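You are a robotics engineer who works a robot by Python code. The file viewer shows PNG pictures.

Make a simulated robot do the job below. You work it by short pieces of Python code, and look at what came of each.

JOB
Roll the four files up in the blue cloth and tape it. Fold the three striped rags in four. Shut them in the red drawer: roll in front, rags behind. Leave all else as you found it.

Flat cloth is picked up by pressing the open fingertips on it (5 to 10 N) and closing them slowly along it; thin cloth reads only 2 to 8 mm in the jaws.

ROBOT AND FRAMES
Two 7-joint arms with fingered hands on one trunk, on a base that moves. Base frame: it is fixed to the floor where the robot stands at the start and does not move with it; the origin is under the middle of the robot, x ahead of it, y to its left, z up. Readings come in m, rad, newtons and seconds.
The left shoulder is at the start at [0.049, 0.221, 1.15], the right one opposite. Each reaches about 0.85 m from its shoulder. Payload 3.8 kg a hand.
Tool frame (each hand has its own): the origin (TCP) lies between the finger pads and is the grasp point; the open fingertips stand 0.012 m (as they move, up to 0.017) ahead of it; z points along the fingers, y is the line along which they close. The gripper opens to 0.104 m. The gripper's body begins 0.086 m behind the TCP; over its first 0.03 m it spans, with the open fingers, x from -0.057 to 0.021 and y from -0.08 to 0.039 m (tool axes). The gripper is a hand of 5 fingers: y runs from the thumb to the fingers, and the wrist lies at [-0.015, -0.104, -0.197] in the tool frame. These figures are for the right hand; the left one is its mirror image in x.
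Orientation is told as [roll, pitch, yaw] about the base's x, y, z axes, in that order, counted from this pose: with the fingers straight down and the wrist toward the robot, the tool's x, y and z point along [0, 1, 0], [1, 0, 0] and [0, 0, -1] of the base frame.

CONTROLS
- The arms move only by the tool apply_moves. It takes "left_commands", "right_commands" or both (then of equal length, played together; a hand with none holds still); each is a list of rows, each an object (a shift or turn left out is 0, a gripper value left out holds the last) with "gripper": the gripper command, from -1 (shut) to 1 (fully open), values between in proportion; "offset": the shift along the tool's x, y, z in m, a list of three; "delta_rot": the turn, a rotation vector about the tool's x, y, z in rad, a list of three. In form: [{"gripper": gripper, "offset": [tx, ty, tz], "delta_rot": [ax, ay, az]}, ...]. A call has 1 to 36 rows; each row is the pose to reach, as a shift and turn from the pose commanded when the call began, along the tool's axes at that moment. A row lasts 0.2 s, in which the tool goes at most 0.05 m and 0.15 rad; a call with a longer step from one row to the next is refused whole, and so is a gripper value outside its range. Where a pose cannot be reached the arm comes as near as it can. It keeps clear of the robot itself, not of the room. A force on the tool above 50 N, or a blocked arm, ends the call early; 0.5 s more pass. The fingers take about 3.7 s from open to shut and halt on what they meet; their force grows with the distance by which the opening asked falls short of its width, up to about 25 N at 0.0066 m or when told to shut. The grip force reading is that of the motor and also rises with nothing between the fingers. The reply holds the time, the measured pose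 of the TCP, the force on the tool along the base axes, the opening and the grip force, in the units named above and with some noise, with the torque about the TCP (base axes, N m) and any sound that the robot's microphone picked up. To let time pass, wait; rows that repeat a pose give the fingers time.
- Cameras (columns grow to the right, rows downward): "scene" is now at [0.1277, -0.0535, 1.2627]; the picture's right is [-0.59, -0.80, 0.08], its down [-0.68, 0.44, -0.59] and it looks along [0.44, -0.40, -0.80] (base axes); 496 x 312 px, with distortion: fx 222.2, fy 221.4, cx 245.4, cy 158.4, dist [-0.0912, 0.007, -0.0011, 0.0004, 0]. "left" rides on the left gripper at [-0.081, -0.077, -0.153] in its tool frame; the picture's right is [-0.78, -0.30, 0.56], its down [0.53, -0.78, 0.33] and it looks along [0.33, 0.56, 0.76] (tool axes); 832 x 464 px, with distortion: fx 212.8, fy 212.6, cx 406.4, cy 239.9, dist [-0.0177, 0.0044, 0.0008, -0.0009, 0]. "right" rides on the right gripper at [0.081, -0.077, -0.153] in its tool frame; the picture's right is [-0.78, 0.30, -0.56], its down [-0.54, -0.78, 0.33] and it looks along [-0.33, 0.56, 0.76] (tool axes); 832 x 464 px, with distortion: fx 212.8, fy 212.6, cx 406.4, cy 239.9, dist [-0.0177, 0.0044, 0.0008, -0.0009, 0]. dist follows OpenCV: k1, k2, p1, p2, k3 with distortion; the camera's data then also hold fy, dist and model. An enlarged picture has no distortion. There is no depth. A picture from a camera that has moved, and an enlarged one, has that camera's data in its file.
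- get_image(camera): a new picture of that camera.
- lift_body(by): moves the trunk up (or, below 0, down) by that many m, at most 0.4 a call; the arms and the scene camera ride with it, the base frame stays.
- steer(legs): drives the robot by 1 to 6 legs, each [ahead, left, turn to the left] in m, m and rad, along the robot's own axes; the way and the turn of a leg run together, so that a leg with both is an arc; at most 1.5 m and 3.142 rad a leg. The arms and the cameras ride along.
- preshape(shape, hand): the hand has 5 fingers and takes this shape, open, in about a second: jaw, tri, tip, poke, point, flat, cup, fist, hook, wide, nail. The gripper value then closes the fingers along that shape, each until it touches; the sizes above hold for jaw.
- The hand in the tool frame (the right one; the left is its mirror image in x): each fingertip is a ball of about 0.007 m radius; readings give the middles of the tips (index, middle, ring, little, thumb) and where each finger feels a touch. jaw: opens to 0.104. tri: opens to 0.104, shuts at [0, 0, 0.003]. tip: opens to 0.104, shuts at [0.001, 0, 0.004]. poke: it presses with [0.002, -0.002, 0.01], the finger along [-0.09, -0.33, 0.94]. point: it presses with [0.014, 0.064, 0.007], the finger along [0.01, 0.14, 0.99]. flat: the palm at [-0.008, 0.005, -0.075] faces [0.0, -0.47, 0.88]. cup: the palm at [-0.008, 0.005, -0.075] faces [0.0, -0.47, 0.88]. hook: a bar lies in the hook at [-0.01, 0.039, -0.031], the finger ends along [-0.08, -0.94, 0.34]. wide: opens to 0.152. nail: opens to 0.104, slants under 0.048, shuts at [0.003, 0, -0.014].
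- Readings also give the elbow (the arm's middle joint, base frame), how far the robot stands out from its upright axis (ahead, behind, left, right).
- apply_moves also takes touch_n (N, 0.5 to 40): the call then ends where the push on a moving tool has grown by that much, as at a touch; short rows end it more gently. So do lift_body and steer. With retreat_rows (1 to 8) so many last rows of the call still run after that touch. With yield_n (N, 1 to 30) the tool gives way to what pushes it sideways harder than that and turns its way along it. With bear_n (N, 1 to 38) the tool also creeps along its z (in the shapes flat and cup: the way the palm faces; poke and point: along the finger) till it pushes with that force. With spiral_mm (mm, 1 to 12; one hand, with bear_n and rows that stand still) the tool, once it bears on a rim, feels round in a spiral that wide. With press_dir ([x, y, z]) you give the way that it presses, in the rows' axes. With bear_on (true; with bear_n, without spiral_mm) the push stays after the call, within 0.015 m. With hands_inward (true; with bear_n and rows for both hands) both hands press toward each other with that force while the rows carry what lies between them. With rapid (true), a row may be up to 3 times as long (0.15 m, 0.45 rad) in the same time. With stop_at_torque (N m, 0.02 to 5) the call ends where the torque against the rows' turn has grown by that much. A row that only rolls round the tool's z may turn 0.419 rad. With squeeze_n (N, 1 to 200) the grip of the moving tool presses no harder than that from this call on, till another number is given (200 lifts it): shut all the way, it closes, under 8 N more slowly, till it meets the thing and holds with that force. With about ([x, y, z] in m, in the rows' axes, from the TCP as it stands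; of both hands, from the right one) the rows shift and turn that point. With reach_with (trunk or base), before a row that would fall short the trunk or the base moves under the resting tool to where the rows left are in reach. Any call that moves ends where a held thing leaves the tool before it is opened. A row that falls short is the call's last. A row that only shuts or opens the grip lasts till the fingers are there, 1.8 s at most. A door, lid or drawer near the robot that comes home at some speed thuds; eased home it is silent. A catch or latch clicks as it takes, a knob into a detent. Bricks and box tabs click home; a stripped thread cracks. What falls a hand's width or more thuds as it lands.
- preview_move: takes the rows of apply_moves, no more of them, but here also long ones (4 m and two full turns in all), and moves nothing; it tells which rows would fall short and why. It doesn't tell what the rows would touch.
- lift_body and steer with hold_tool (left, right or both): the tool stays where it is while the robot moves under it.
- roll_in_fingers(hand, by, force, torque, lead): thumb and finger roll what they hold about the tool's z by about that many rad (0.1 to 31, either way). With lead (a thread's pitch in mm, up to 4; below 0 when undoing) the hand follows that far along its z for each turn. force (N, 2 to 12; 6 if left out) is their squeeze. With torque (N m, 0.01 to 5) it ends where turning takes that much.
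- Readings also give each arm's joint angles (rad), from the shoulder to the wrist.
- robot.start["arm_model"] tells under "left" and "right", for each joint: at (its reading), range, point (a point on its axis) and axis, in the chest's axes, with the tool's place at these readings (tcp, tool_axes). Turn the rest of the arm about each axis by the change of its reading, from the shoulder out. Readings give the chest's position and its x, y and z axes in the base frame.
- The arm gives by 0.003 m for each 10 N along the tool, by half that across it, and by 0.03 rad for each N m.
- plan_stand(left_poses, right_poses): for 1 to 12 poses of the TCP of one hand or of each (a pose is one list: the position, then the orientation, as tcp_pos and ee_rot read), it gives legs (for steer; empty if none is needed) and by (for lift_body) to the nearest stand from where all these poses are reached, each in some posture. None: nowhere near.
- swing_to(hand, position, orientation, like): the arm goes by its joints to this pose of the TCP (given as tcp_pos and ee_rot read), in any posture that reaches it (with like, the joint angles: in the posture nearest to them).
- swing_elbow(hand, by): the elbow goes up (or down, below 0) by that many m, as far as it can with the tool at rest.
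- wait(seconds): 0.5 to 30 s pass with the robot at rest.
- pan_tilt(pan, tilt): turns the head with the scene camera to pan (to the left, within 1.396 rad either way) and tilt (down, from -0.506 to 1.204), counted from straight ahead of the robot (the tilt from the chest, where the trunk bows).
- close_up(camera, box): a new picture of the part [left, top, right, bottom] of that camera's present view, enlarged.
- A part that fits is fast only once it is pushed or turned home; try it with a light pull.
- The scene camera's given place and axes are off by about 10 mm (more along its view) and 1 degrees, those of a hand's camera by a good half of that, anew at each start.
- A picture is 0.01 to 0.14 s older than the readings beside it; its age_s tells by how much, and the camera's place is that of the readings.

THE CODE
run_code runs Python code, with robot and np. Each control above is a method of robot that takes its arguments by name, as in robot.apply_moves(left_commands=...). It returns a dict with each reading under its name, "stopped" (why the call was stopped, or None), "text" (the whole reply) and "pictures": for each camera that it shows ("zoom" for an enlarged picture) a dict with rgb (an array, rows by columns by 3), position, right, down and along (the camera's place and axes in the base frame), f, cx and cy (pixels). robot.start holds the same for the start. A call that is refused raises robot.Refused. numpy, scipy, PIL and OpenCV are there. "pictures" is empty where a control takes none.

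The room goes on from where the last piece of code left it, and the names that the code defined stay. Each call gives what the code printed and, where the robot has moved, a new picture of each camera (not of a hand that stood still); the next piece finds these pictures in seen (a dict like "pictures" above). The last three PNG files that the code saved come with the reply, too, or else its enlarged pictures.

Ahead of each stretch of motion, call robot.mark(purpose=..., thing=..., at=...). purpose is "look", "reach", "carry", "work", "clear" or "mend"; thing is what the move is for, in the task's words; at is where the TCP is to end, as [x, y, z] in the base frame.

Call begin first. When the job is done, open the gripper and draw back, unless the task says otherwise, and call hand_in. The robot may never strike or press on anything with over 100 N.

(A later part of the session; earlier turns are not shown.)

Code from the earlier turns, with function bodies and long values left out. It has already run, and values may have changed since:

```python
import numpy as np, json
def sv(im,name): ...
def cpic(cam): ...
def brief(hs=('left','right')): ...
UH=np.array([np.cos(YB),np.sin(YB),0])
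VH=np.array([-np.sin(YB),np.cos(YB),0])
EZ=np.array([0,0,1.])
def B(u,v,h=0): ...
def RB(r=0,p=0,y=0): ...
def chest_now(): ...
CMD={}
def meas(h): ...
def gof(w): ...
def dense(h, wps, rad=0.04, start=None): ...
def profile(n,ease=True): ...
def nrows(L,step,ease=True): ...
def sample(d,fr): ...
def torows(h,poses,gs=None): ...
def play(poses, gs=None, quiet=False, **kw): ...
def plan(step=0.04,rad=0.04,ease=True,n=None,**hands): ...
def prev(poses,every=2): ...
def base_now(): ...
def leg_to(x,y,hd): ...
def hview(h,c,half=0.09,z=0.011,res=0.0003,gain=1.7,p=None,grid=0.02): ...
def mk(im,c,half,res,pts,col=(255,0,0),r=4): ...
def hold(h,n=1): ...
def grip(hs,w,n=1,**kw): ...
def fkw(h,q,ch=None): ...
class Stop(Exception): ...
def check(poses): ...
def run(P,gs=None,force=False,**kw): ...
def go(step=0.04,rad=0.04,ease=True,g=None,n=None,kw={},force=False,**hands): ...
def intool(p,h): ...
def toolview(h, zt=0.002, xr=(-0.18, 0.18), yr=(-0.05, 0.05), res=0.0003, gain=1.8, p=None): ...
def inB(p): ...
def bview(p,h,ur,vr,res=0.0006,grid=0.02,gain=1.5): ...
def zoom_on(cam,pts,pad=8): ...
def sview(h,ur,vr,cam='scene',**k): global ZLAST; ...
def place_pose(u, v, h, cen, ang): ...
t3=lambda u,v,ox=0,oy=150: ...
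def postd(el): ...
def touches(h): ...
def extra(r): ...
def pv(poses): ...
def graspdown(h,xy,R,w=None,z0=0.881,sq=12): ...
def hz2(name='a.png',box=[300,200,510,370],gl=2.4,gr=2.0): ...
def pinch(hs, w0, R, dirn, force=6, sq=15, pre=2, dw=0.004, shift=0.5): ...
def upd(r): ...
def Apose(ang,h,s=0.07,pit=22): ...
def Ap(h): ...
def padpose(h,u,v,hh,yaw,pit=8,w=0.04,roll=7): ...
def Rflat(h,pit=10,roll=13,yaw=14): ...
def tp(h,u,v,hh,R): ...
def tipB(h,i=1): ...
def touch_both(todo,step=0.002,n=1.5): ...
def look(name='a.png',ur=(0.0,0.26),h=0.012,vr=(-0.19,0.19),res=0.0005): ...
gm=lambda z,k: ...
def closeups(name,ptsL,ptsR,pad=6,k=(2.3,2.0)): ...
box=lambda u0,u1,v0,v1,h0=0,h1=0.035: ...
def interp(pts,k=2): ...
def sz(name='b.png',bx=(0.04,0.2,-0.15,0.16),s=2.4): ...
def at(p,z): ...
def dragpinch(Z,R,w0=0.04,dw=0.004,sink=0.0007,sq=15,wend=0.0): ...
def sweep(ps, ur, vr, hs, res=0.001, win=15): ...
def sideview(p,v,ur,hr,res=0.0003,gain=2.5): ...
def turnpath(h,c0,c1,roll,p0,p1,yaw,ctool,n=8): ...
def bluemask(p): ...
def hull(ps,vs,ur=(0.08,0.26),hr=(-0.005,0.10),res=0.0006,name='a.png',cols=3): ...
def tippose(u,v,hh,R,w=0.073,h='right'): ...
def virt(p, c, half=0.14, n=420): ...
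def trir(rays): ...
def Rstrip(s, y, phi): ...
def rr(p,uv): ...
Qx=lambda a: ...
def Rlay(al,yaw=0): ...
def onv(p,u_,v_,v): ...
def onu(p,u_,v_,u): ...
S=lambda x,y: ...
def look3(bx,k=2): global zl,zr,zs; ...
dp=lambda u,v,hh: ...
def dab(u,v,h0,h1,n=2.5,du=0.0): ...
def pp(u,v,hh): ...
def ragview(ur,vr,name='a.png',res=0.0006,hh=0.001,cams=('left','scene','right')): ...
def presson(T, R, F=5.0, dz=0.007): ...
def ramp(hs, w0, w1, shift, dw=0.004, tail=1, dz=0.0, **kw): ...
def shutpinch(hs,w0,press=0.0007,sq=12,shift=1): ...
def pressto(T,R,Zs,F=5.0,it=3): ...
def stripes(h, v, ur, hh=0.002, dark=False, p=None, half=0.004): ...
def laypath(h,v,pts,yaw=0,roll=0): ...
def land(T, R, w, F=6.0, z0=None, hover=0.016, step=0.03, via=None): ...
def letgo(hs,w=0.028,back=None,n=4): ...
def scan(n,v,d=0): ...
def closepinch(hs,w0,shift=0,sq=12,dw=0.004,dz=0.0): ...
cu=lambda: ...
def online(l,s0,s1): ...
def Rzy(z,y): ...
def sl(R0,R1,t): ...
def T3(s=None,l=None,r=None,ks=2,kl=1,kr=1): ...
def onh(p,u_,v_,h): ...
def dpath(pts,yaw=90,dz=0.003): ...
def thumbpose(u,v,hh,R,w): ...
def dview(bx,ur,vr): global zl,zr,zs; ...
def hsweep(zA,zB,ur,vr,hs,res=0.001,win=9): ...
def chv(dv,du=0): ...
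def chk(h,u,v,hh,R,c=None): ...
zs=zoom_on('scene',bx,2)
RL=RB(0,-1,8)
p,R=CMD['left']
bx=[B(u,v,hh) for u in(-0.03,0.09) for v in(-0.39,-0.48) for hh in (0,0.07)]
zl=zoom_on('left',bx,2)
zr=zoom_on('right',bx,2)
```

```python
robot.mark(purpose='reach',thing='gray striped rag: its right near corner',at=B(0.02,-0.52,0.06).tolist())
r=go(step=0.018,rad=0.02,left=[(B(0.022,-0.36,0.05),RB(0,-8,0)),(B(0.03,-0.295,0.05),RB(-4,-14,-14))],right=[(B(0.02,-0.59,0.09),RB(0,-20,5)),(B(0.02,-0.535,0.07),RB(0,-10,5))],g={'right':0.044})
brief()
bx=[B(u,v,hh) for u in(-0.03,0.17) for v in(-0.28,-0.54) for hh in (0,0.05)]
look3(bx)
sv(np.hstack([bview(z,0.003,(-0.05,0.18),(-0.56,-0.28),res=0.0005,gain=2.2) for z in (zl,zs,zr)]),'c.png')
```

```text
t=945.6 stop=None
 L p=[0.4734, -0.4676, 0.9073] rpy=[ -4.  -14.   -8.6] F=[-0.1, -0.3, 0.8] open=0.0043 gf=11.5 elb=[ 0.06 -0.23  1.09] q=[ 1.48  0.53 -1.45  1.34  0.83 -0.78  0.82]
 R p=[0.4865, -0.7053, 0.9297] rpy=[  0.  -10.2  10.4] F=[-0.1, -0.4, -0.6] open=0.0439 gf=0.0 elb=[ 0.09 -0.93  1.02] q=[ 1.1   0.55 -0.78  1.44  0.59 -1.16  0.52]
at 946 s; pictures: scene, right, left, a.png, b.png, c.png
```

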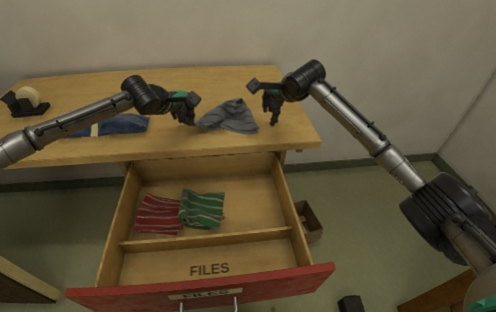

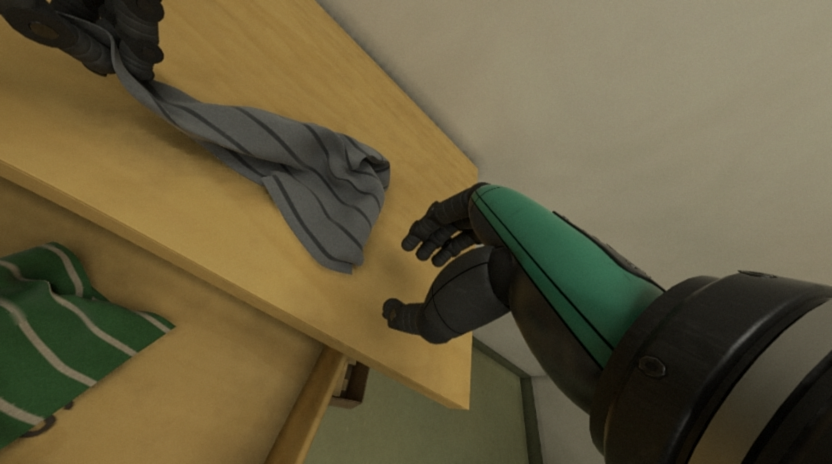

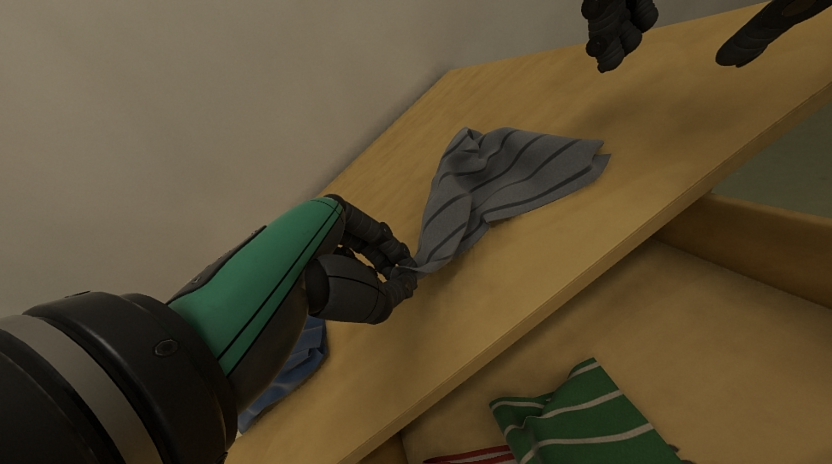

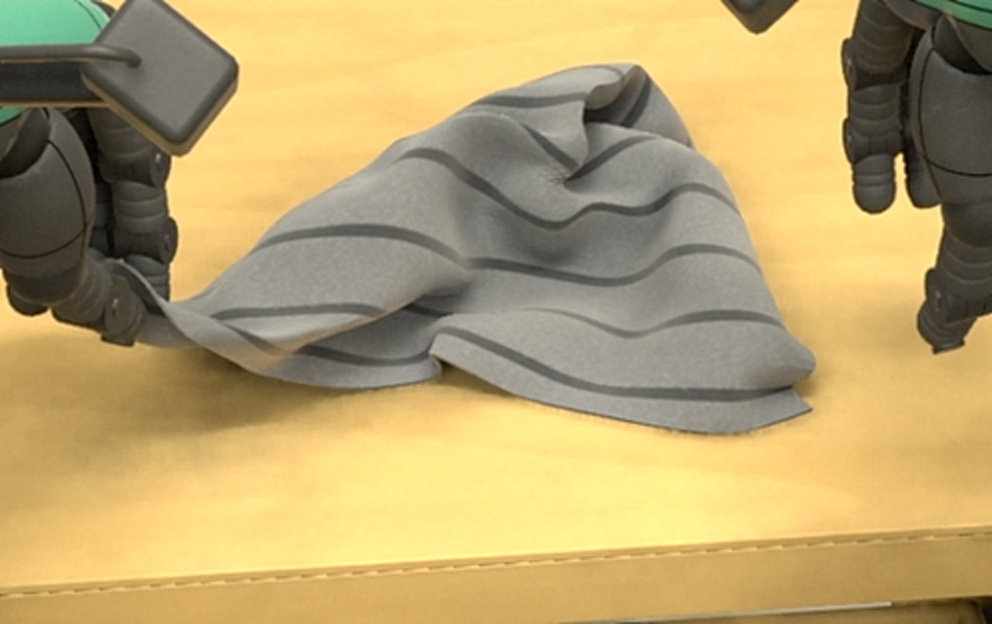

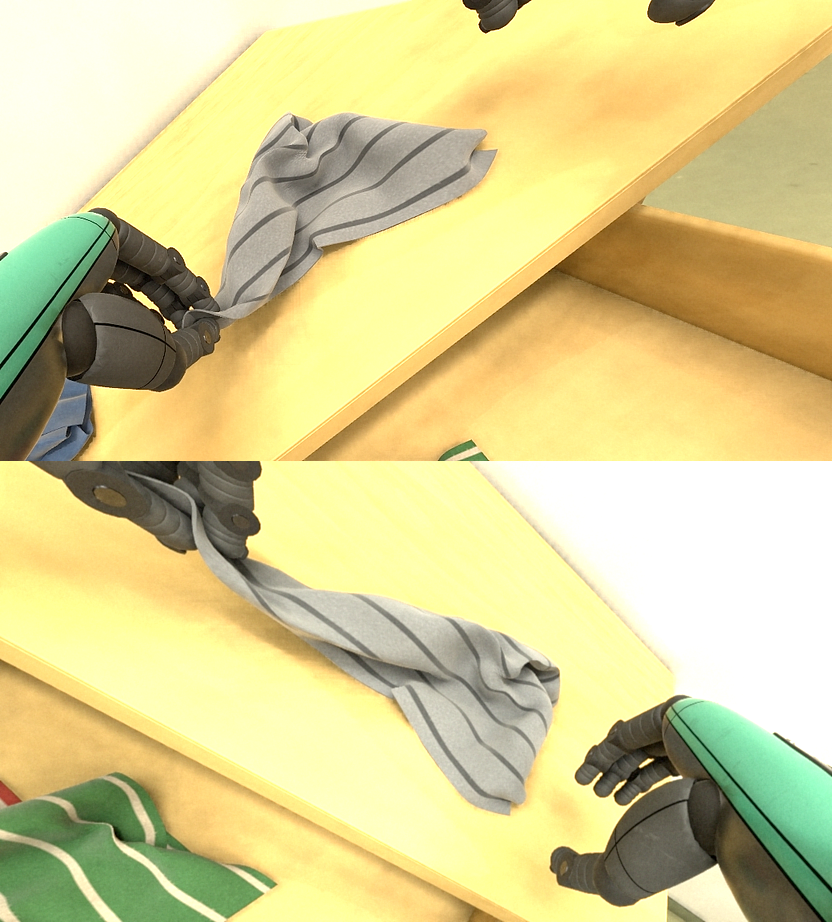

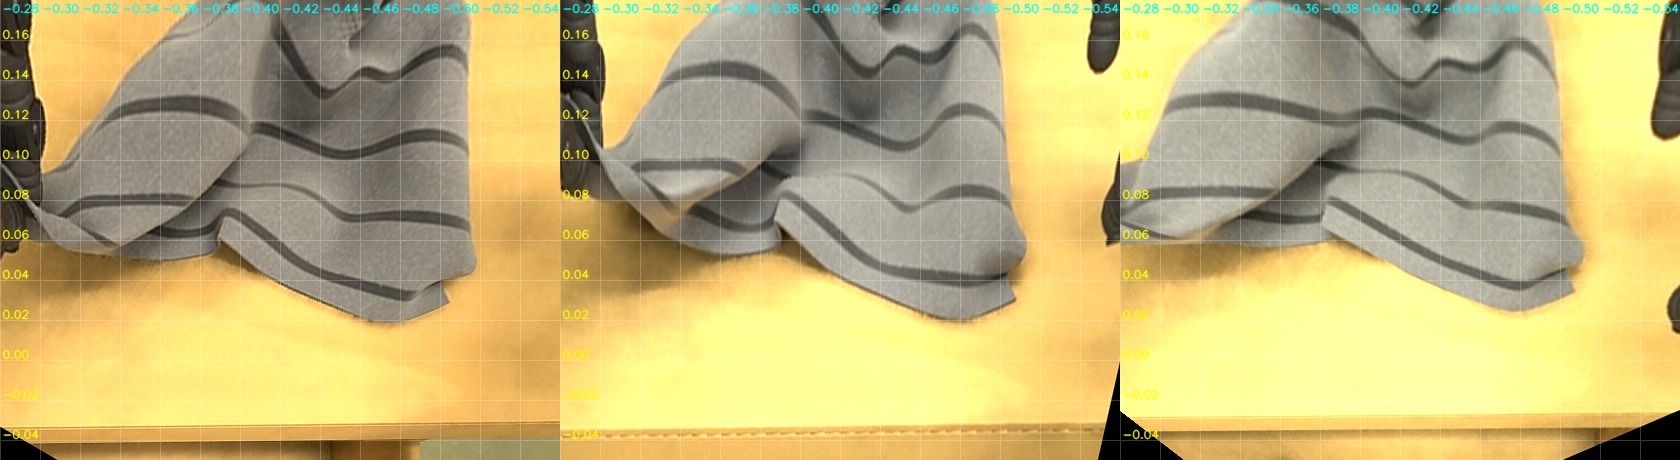

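```python
robot.mark(purpose='mend',thing='gray striped rag: pinch its right near corner',at=B(0.036,-0.487,0.012).tolist())
RR=RB(0.5,-1.5,0)
Zs=land({'right':(0.044,-0.487)},{'right':RR},0.044,F=6.5,hover=0.018)
bx=[B(u,v,hh) for u in(-0.02,0.10) for v in(-0.44,-0.53) for hh in (0,0.05)]
zl=zoom_on('left',bx,2);zr=zoom_on('right',bx,2)
sv(np.vstack([gm(zl,2.6),gm(zr,2.4)]),'b.png')
```

```text
> stopped in row 8 (right hand): the force on the tool changed by as much as was asked; the commanded pose now lies on the row's line, as far along as the tool got
{'right': 1.8} {'right': np.float64(0.8721)}
{'right': 5.2} {'right': np.float64(0.8696)}
{'right': 6.6} {'right': np.float64(0.8689)}
t=950.6 stop=None
 R p=[0.5048, -0.6567, 0.8716] rpy=[ 0.5 -1.6  5.4] F=[2.0, 0.6, 6.4] open=0.0439 gf=0.0 elb=[ 0.12 -0.85  1.03] q=[ 1.19  0.29 -0.84  1.07  0.53 -1.16  0.56]
[None, None, None, None, [0.0037, -0.0331, 0.0126]] [[0.073, -0.4803, 0.0104], [0.0739, -0.498, 0.0101], [0.0739, -0.5131, 0.014], [0.0144, -0.4865, 0.0099]]
at 951 s; pictures: scene, right, b.png
```

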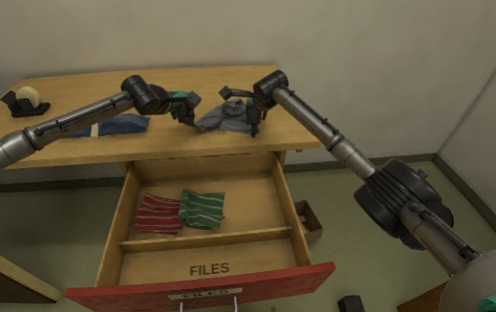

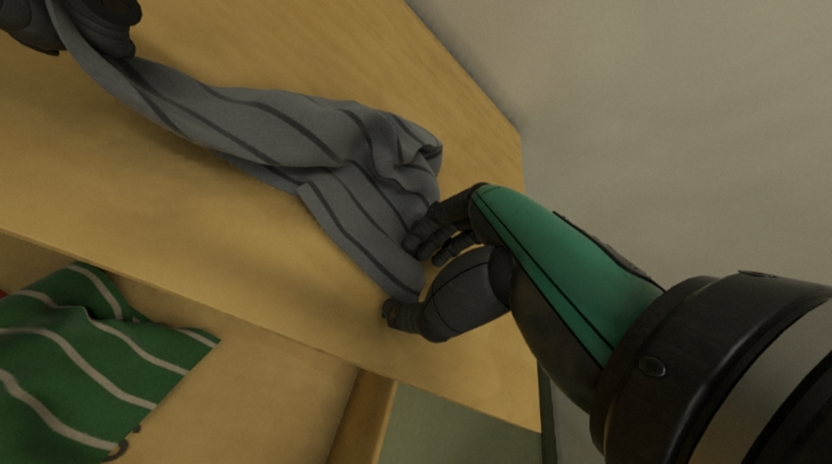

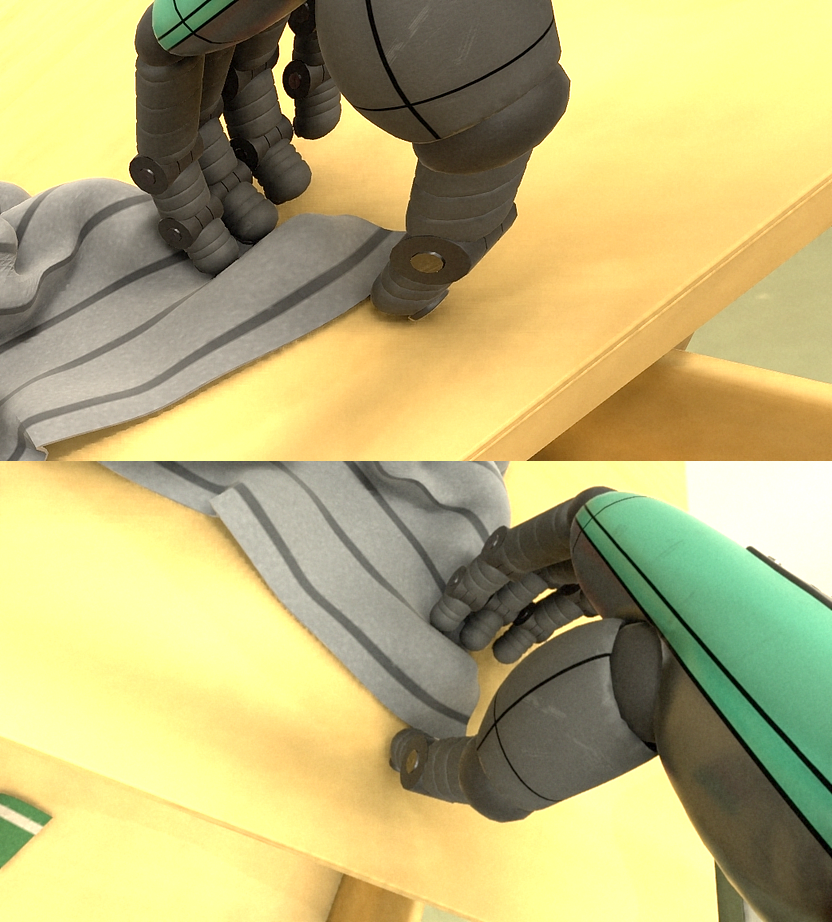

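```python
p,R=CMD['right'];CMD['right']=(p-EZ*0.0004,RB(0.5,-0.5,0))
closepinch(['right'],0.044,shift=0.6,sq=12,dz=-0.0005)
p,R=CMD['right']
r=go(step=0.010,right=[(B(0.032,-0.495,0.05),RB(2,-8,4))]);brief()
bx=[B(u,v,hh) for u in(-0.03,0.17) for v in(-0.28,-0.54) for hh in (0,0.05)]
look3(bx)
```

```text
> left_mean force: [-0.12, -0.12, 0.75]
  > right_mean force: [0.97, -0.34, 5.37]
t=953.7 stop=None
 R p=[0.493, -0.6581, 0.8709] rpy=[ 0.6 -1.8  5.5] F=[0.5, 0.1, 5.4] open=0.0100 gf=11.9 elb=[ 0.11 -0.86  1.02] q=[ 1.15  0.33 -0.84  1.15  0.52 -1.19  0.58]
None [[0.0058, 0.011, 0.0039], [-0.0095, 0.0107, 0.0031], [0.0018, -0.0045, 0.0]]
t=955.4 stop=None
 L p=[0.4728, -0.4674, 0.9075] rpy=[ -3.9 -13.9  -8.6] F=[0.0, -0.4, 0.7] open=0.0043 gf=12.0 elb=[ 0.06 -0.23  1.09] q=[ 1.48  0.53 -1.45  1.34  0.83 -0.78  0.82]
 R p=[0.4921, -0.667, 0.9071] rpy=[ 2.  -8.7  9.6] F=[-0.1, -0.1, -0.8] open=0.0088 gf=12.1 elb=[ 0.1  -0.89  1.01] q=[ 1.11  0.43 -0.8   1.34  0.54 -1.14  0.55]
at 955 s; pictures: scene, right, a.png, b.png
```

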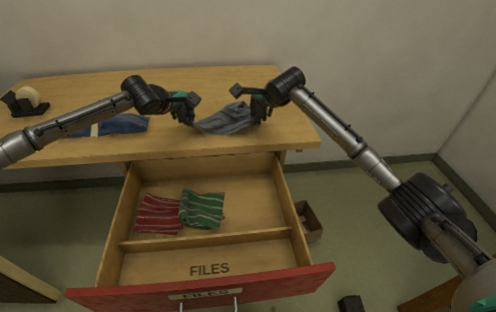

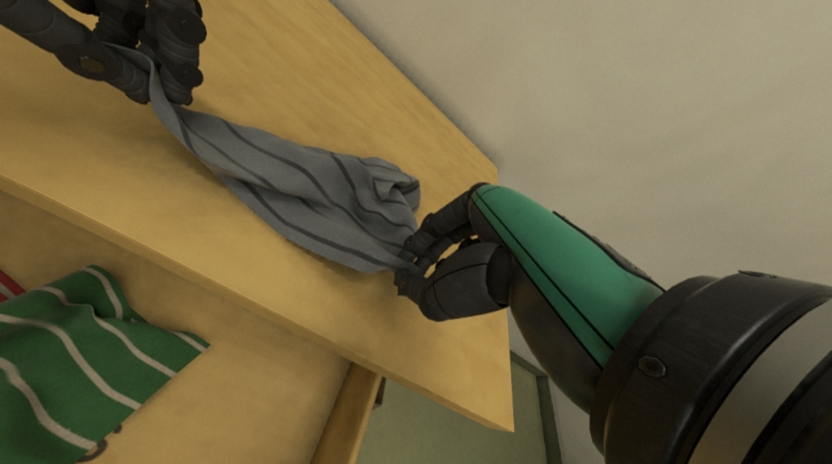

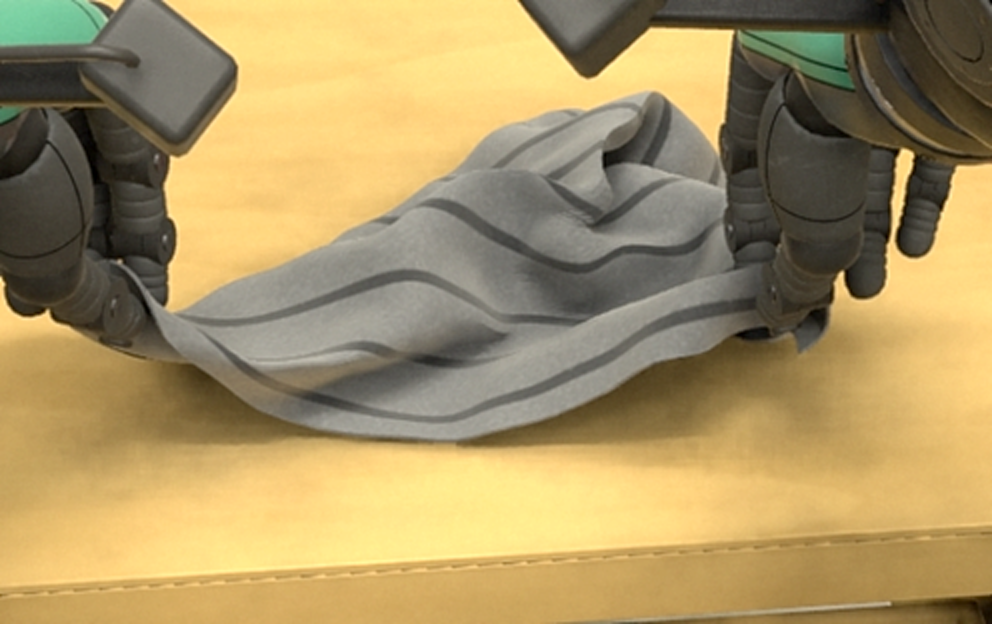

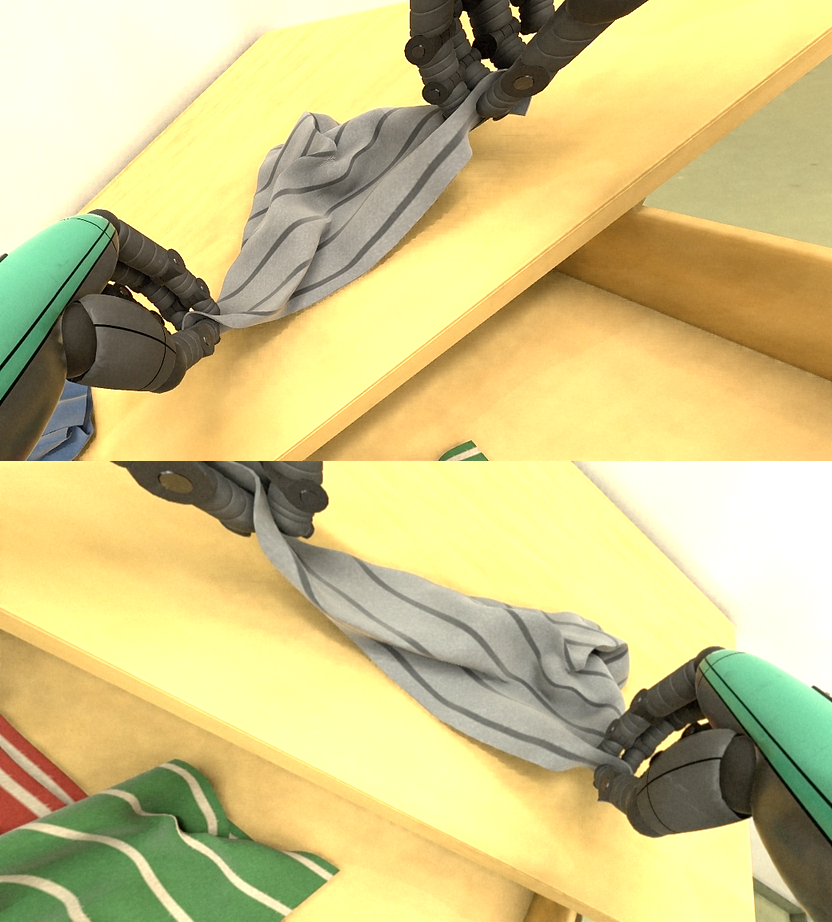

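```python
robot.mark(purpose='mend',thing='gray striped rag: hang it out flat',at=B(0.02,-0.415,0.31).tolist())
r=go(step=0.022,rad=0.02,left=[(B(0.05,-0.30,0.14),RB(-5,-12,-10)),(B(0.05,-0.304,0.25),RB(-6,-12,-8)),(B(0.02,-0.304,0.31),RB(-6,-12,-8))],
     right=[(B(0.05,-0.512,0.143),RB(3,-10,5)),(B(0.05,-0.525,0.253),RB(4,-12,6)),(B(0.02,-0.526,0.313),RB(4,-12,6))]);brief()
bx=[B(u,v,hh) for u in(-0.02,0.06) for v in(-0.26,-0.57) for hh in (0,0.33)]
look3(bx)
```

```text
t=958.9 stop=None
 L p=[0.4641, -0.4773, 1.1677] rpy=[ -6.  -11.9  -2.4] F=[0.0, -0.1, 0.9] open=0.0043 gf=12.2 elb=[ 0.08 -0.26  1.21] q=[ 1.88  0.41 -1.26  1.2   1.13 -1.24  0.7 ]
 R p=[0.4791, -0.6989, 1.1701] rpy=[  3.8 -12.9  11.5] F=[-0.1, -0.1, -0.8] open=0.0049 gf=12.0 elb=[ 0.13 -0.9   1.12] q=[ 1.53  0.44 -0.64  1.33  0.76 -1.5   0.4 ]
at 961 s; pictures: scene, right, left, a.png, b.png
```

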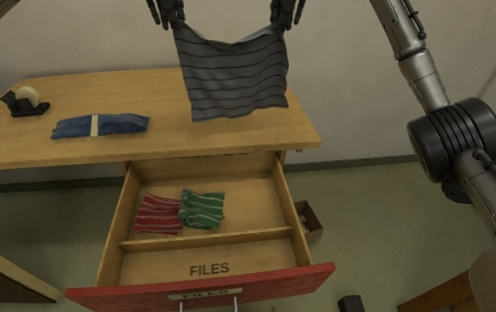

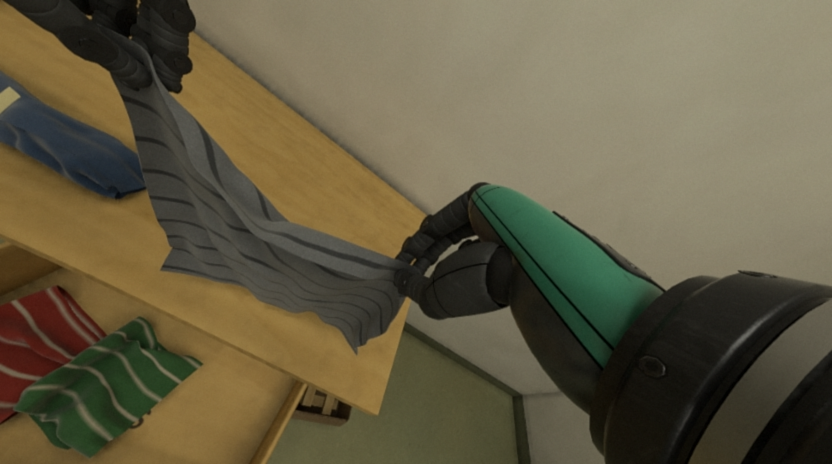

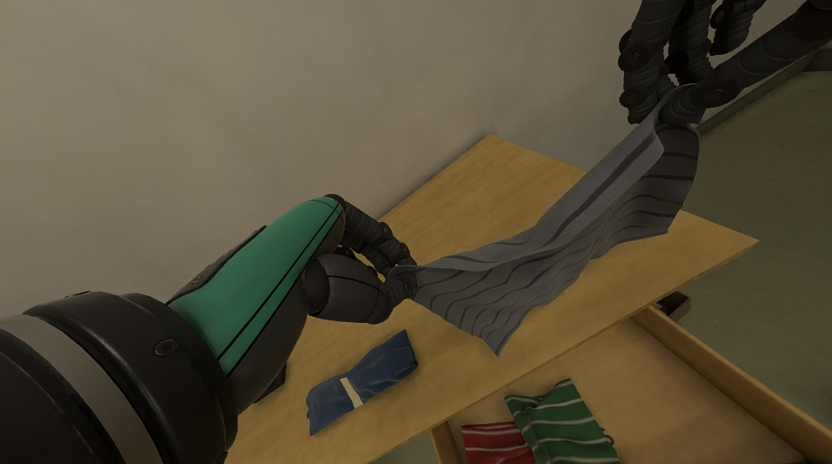

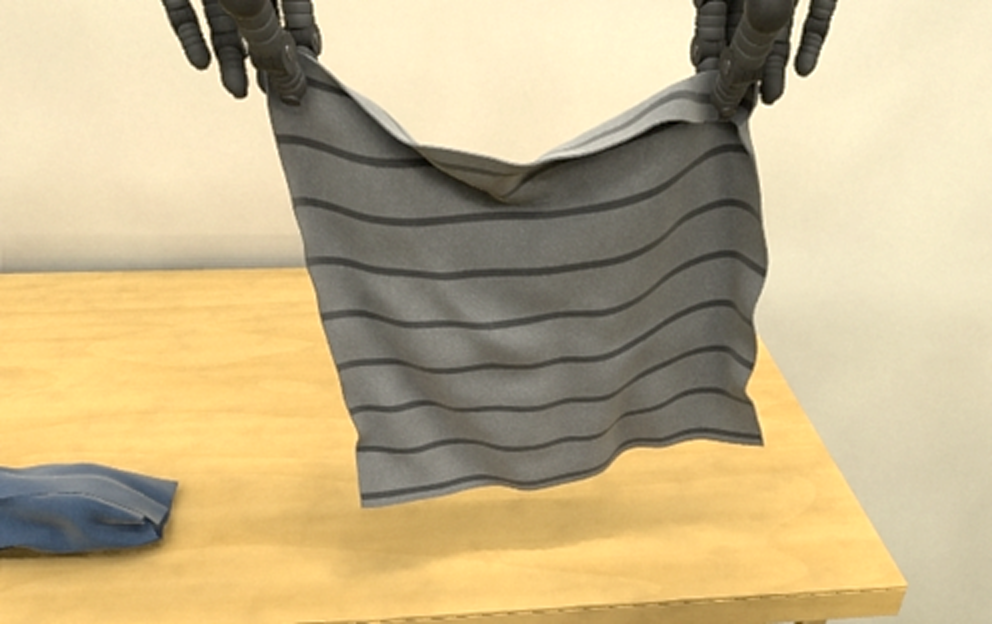

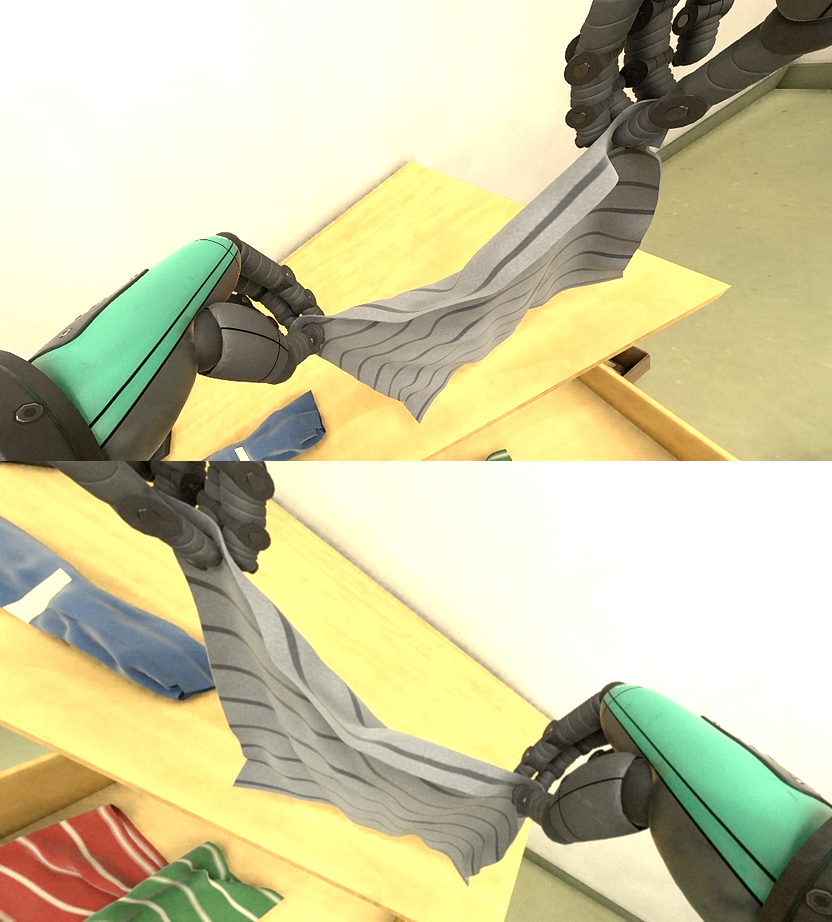

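```python
print(T3(s=(362,507),l=(419,422),r=(235,326)));print(T3(s=(763,445),l=(622,277),r=(467,424)))
print('sag',T3(s=(505,203),r=(350,290)))
for hh in(0.0,):
    for a in [(0.135,0.16,-25),(0.10,0.22,-20),(0.14,0.12,-28)]:
        chk('left',a[0],-0.297,a[1],RB(-3,a[2],-5),c=chest_now());chk('right',a[0],-0.533,a[1],RB(3,a[2],5),c=chest_now())
```

```text
(array([-0.0069, -0.3106,  0.0761]), [0.0012, 0.001, 0.0012])
(array([ 0.0116, -0.5812,  0.1001]), [0.0002, 0.0014, 0.0015])
sag (array([-0.0005, -0.4121,  0.2592]), [0.002, 0.002])
left (0.135, -0.297, 0.16) 0.588 [(0.65, [1.64, 0.25, -1.4, 0.86, 0.77, -0.72, 0.81])]
right (0.135, -0.533, 0.16) 0.578 [(0.86, [1.52, 0.46, -1.16, 0.96, 0.83, -0.71, 0.52])]
left (0.1, -0.297, 0.22) 0.571 [(0.72, [1.74, 0.32, -1.37, 1.01, 0.9, -0.94, 0.75])]
right (0.1, -0.533, 0.22) 0.56 [(0.89, [1.55, 0.49, -1.01, 1.1, 0.84, -0.99, 0.46])]
left (0.14, -0.297, 0.12) 0.588 [(0.66, [1.56, 0.26, -1.43, 0.86, 0.61, -0.62, 0.95])]
right (0.14, -0.533, 0.12) 0.578 [(0.74, [1.25, 0.33, -0.72, 0.96, 0.52, -0.7, 0.35])]
at 961 s; pictures: none, as the robot has not moved
```

```python
robot.mark(purpose='work',thing='gray striped rag: first fold, lay its lower half on the bench',at=B(0.10,-0.415,0.11).tolist())
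pts=[(-0.025,0.275,-12),(-0.052,0.226,-12),(-0.01,0.214,-14),(0.04,0.172,-18),(0.10,0.114,-22)]
def zl_(pts,vl=-0.297,vr=-0.534,dh=-0.017,du=0.0,yw=5):
    return dict(left=[(B(u,vl,hh),RB(-4,p,-yw)) for u,hh,p in pts],right=[(B(u+du,vr,hh+dh),RB(4,p,yw)) for u,hh,p in pts])
r=go(step=0.018,rad=0.015,**zl_(pts));brief()
bx=[B(u,v,hh) for u in(-0.05,0.11) for v in(-0.26,-0.58) for hh in (0,0.12)]
look3(bx)
sv(np.hstack([bview(z,0.002,(-0.07,0.14),(-0.60,-0.25),res=0.0006,gain=2.2) for z in (zl,zs,zr)]),'c.png')
```

```text
t=965.8 stop=None
 L p=[0.5427, -0.463, 0.971] rpy=[ -4.  -22.    0.5] F=[-0.1, -0.1, 0.8] open=0.0043 gf=12.0 elb=[ 0.09 -0.27  1.12] q=[ 1.56  0.36 -1.43  1.08  0.69 -0.77  0.95]
 R p=[0.5624, -0.6996, 0.9557] rpy=[  3.7 -23.   10.4] F=[-0.3, 0.0, -0.4] open=0.0048 gf=12.1 elb=[ 0.11 -0.89  1.03] q=[ 1.14  0.43 -0.71  1.18  0.54 -0.84  0.41]
at 966 s; pictures: scene, right, left, a.png, b.png, c.png
```

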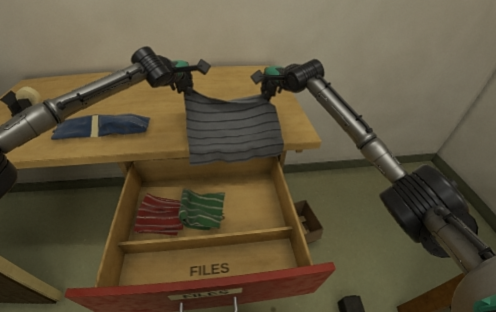

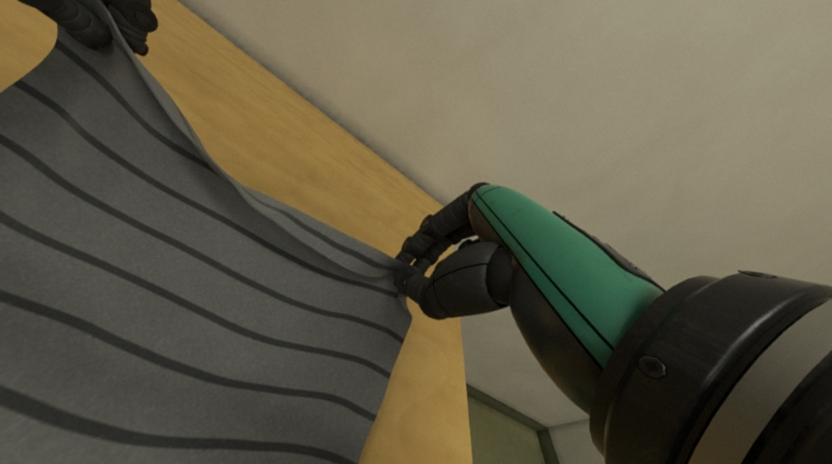

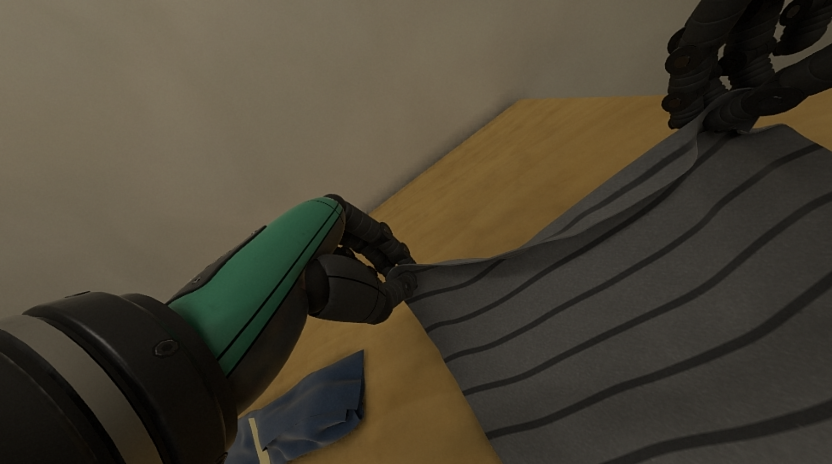

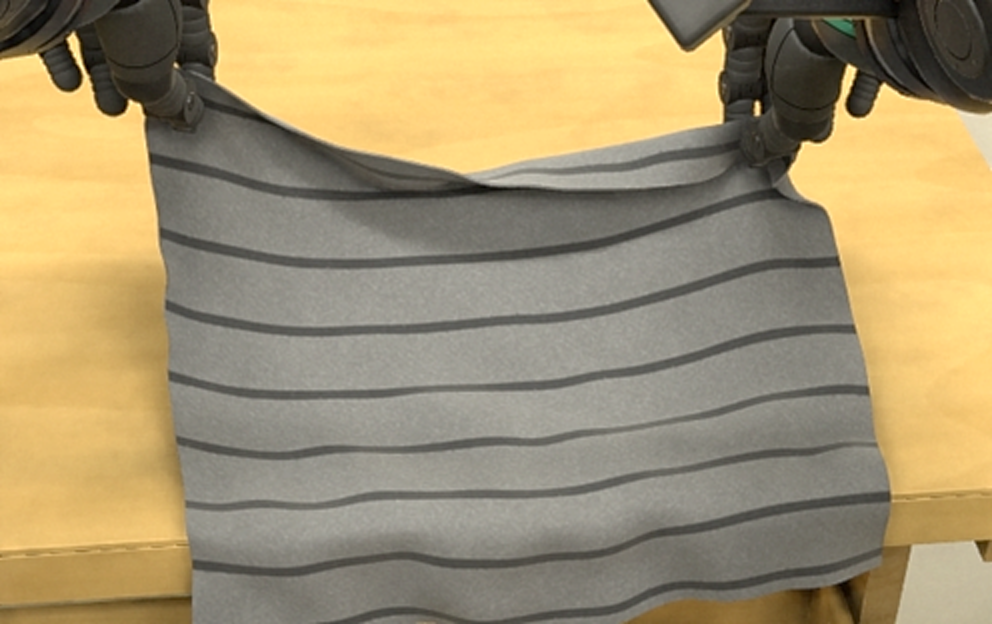

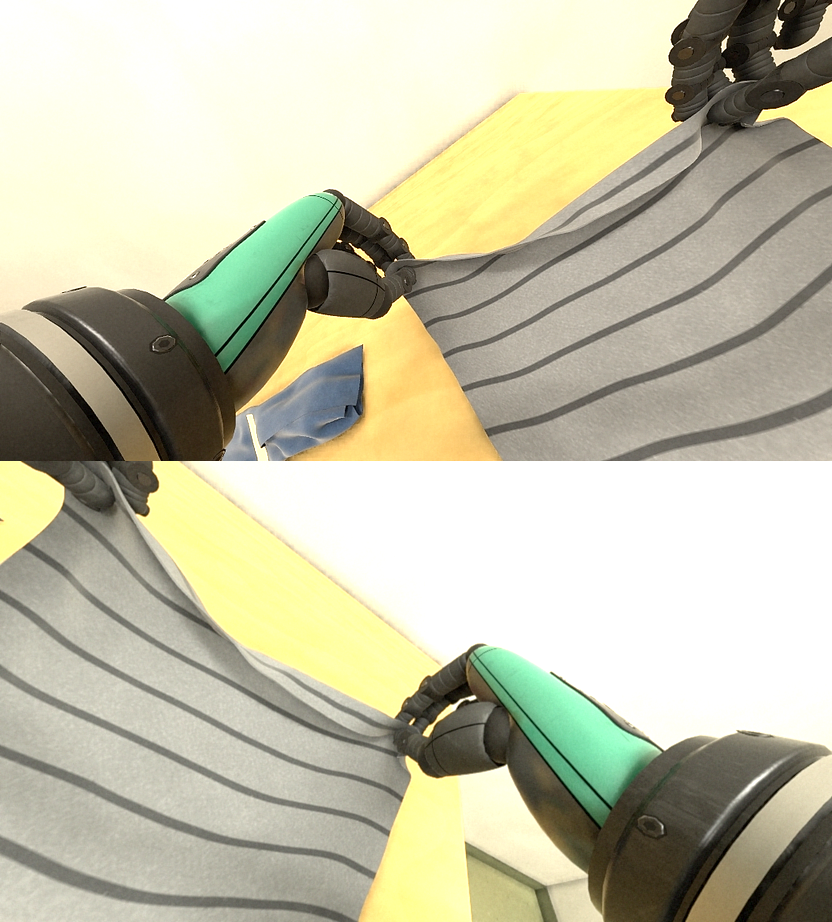

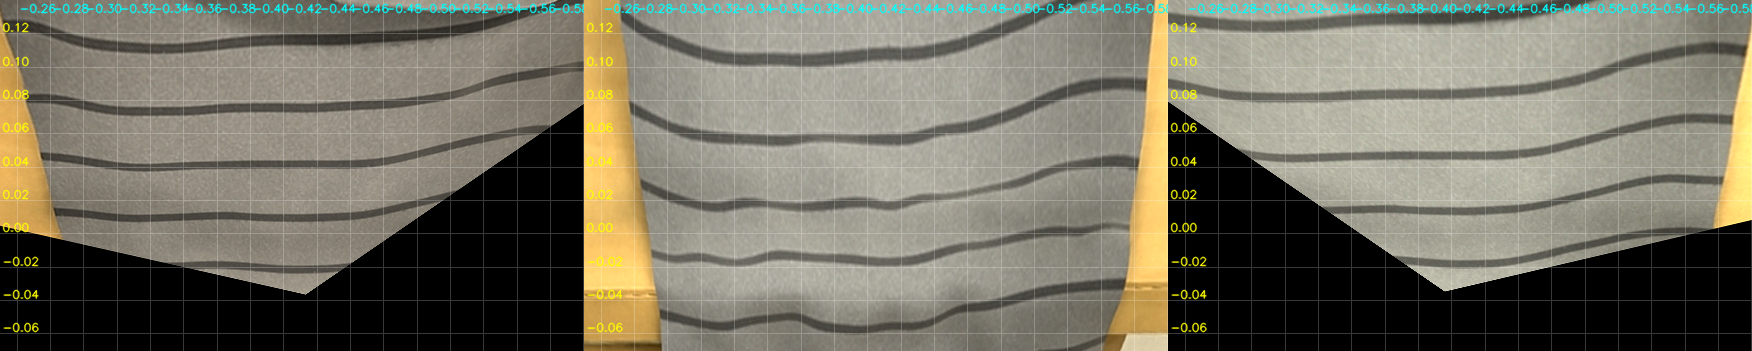

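```python
r=go(step=0.012,rad=0.015,left=[(B(0.147,-0.296,0.112),RB(-4,-28,-5))],right=[(B(0.134,-0.535,0.097),RB(4,-28,5))]);brief()
bx=[B(u,v,hh) for u in(-0.07,0.14) for v in(-0.26,-0.58) for hh in (0,0.12)]
look3(bx)
sv(np.hstack([bview(z,0.002,(-0.08,0.14),(-0.60,-0.25),res=0.0006,gain=2.2) for z in (zl,zs,zr)]),'c.png')
```

```text
t=967.5 stop=None
 L p=[0.5897, -0.4571, 0.9689] rpy=[ -4.1 -28.1   0.3] F=[-0.3, -0.2, 0.8] open=0.0043 gf=11.9 elb=[ 0.1  -0.31  1.11] q=[ 1.56  0.23 -1.46  0.78  0.66 -0.55  0.92]
 R p=[0.5976, -0.6969, 0.9559] rpy=[  3.8 -29.   10.5] F=[-0.4, 0.0, -0.6] open=0.0048 gf=12.1 elb=[ 0.11 -0.87  1.03] q=[ 1.18  0.36 -0.71  1.    0.51 -0.65  0.37]
at 968 s; pictures: scene, right, left, a.png, b.png, c.png
```

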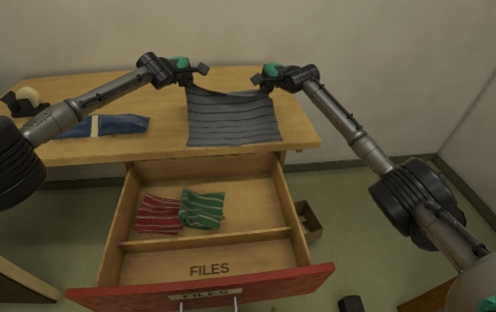

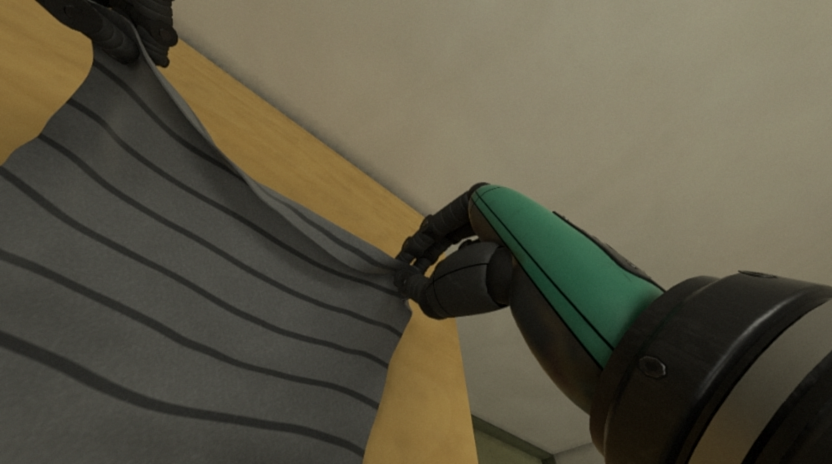

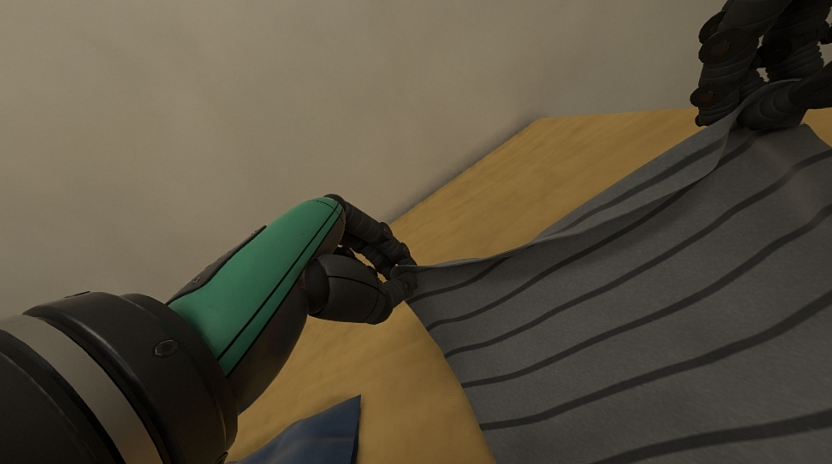

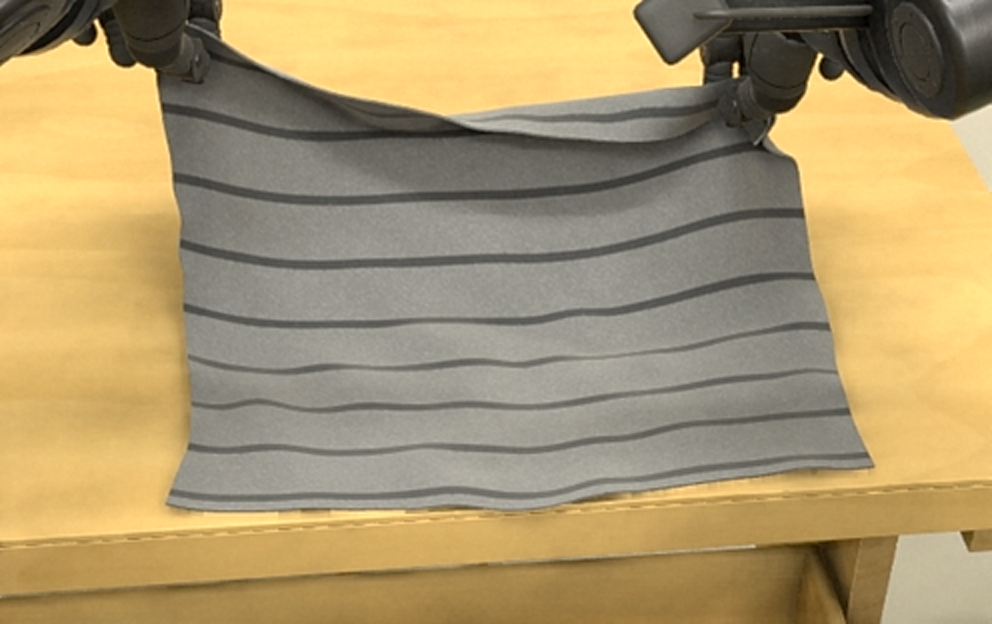

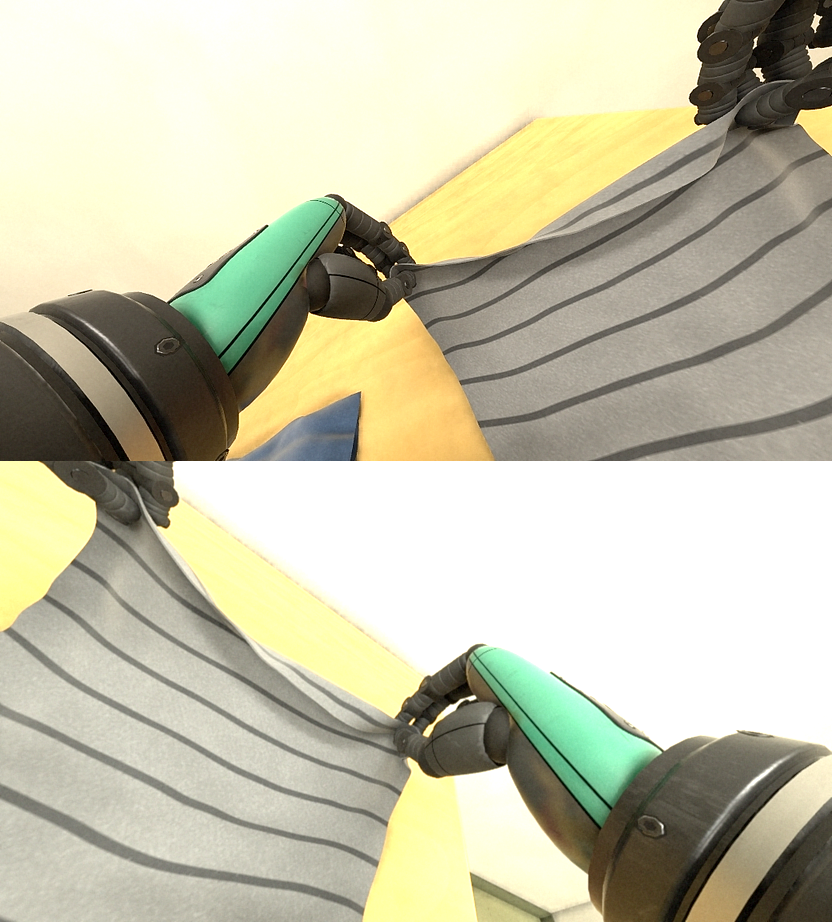

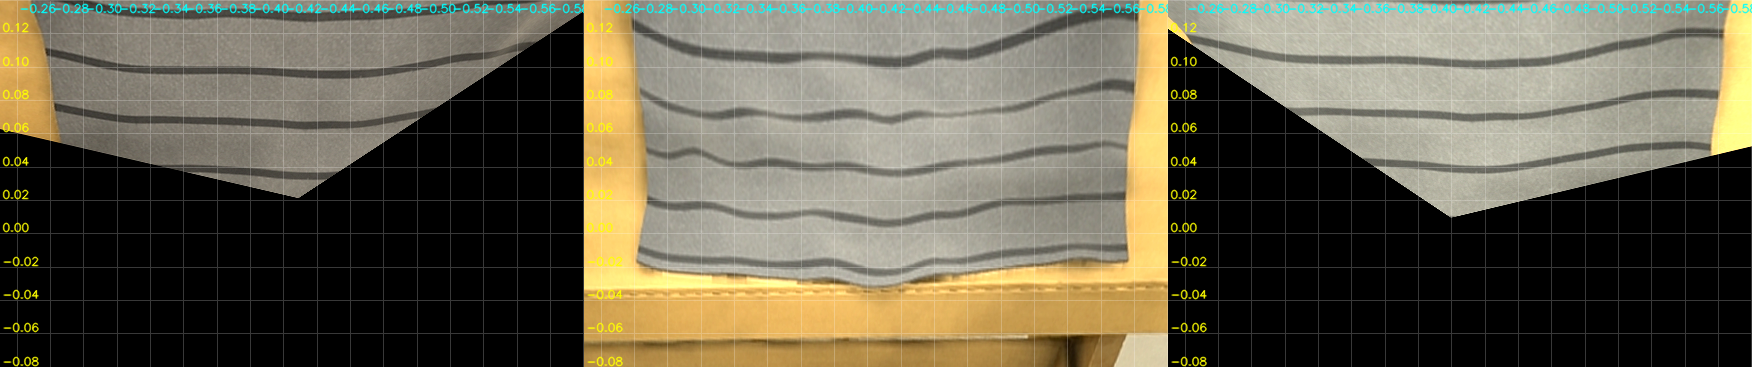

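```python
robot.mark(purpose='work',thing='gray striped rag: first fold, hem onto hem',at=B(0.01,-0.42,0.02).tolist())
Lp=[(0.125,0.097,-28),(0.08,0.072,-30),(0.04,0.045,-34),(0.012,0.022,-38)]
Rp=[(0.122,0.082,-28),(0.095,0.062,-30),(0.065,0.042,-34),(0.043,0.025,-38)]
r=go(step=0.012,rad=0.015,left=[(B(u,v,hh),RB(-3,p,-4)) for (u,hh,p),v in zip(Lp,(-0.297,-0.299,-0.30,-0.30))],right=[(B(u,v,hh),RB(3,p,4)) for (u,hh,p),v in zip(Rp,(-0.537,-0.539,-0.54,-0.54))]);brief()
bx=[B(u,v,hh) for u in(-0.05,0.14) for v in(-0.26,-0.59) for hh in (0,0.04)]
look3(bx)
sv(np.hstack([bview(z,0.004,(-0.06,0.16),(-0.60,-0.25),res=0.0006,gain=2.2) for z in (zl,zs,zr)]),'c.png')
```

```text
t=971.2 stop=None
 L p=[0.4551, -0.4736, 0.8792] rpy=[ -3.2 -37.9   1.6] F=[0.2, -0.3, 0.9] open=0.0043 gf=11.4 elb=[ 0.03 -0.21  1.03] q=[ 1.23  0.58 -1.46  1.58 -0.19 -0.88  1.6 ]
 R p=[0.5078, -0.7108, 0.8822] rpy=[  2.8 -38.7   9.6] F=[-0.4, 0.1, -0.4] open=0.0048 gf=11.6 elb=[ 0.02 -0.92  0.94] q=[ 0.68  0.51 -0.57  1.52  0.   -0.54  0.74]
at 971 s; pictures: scene, right, left, a.png, b.png, c.png
```

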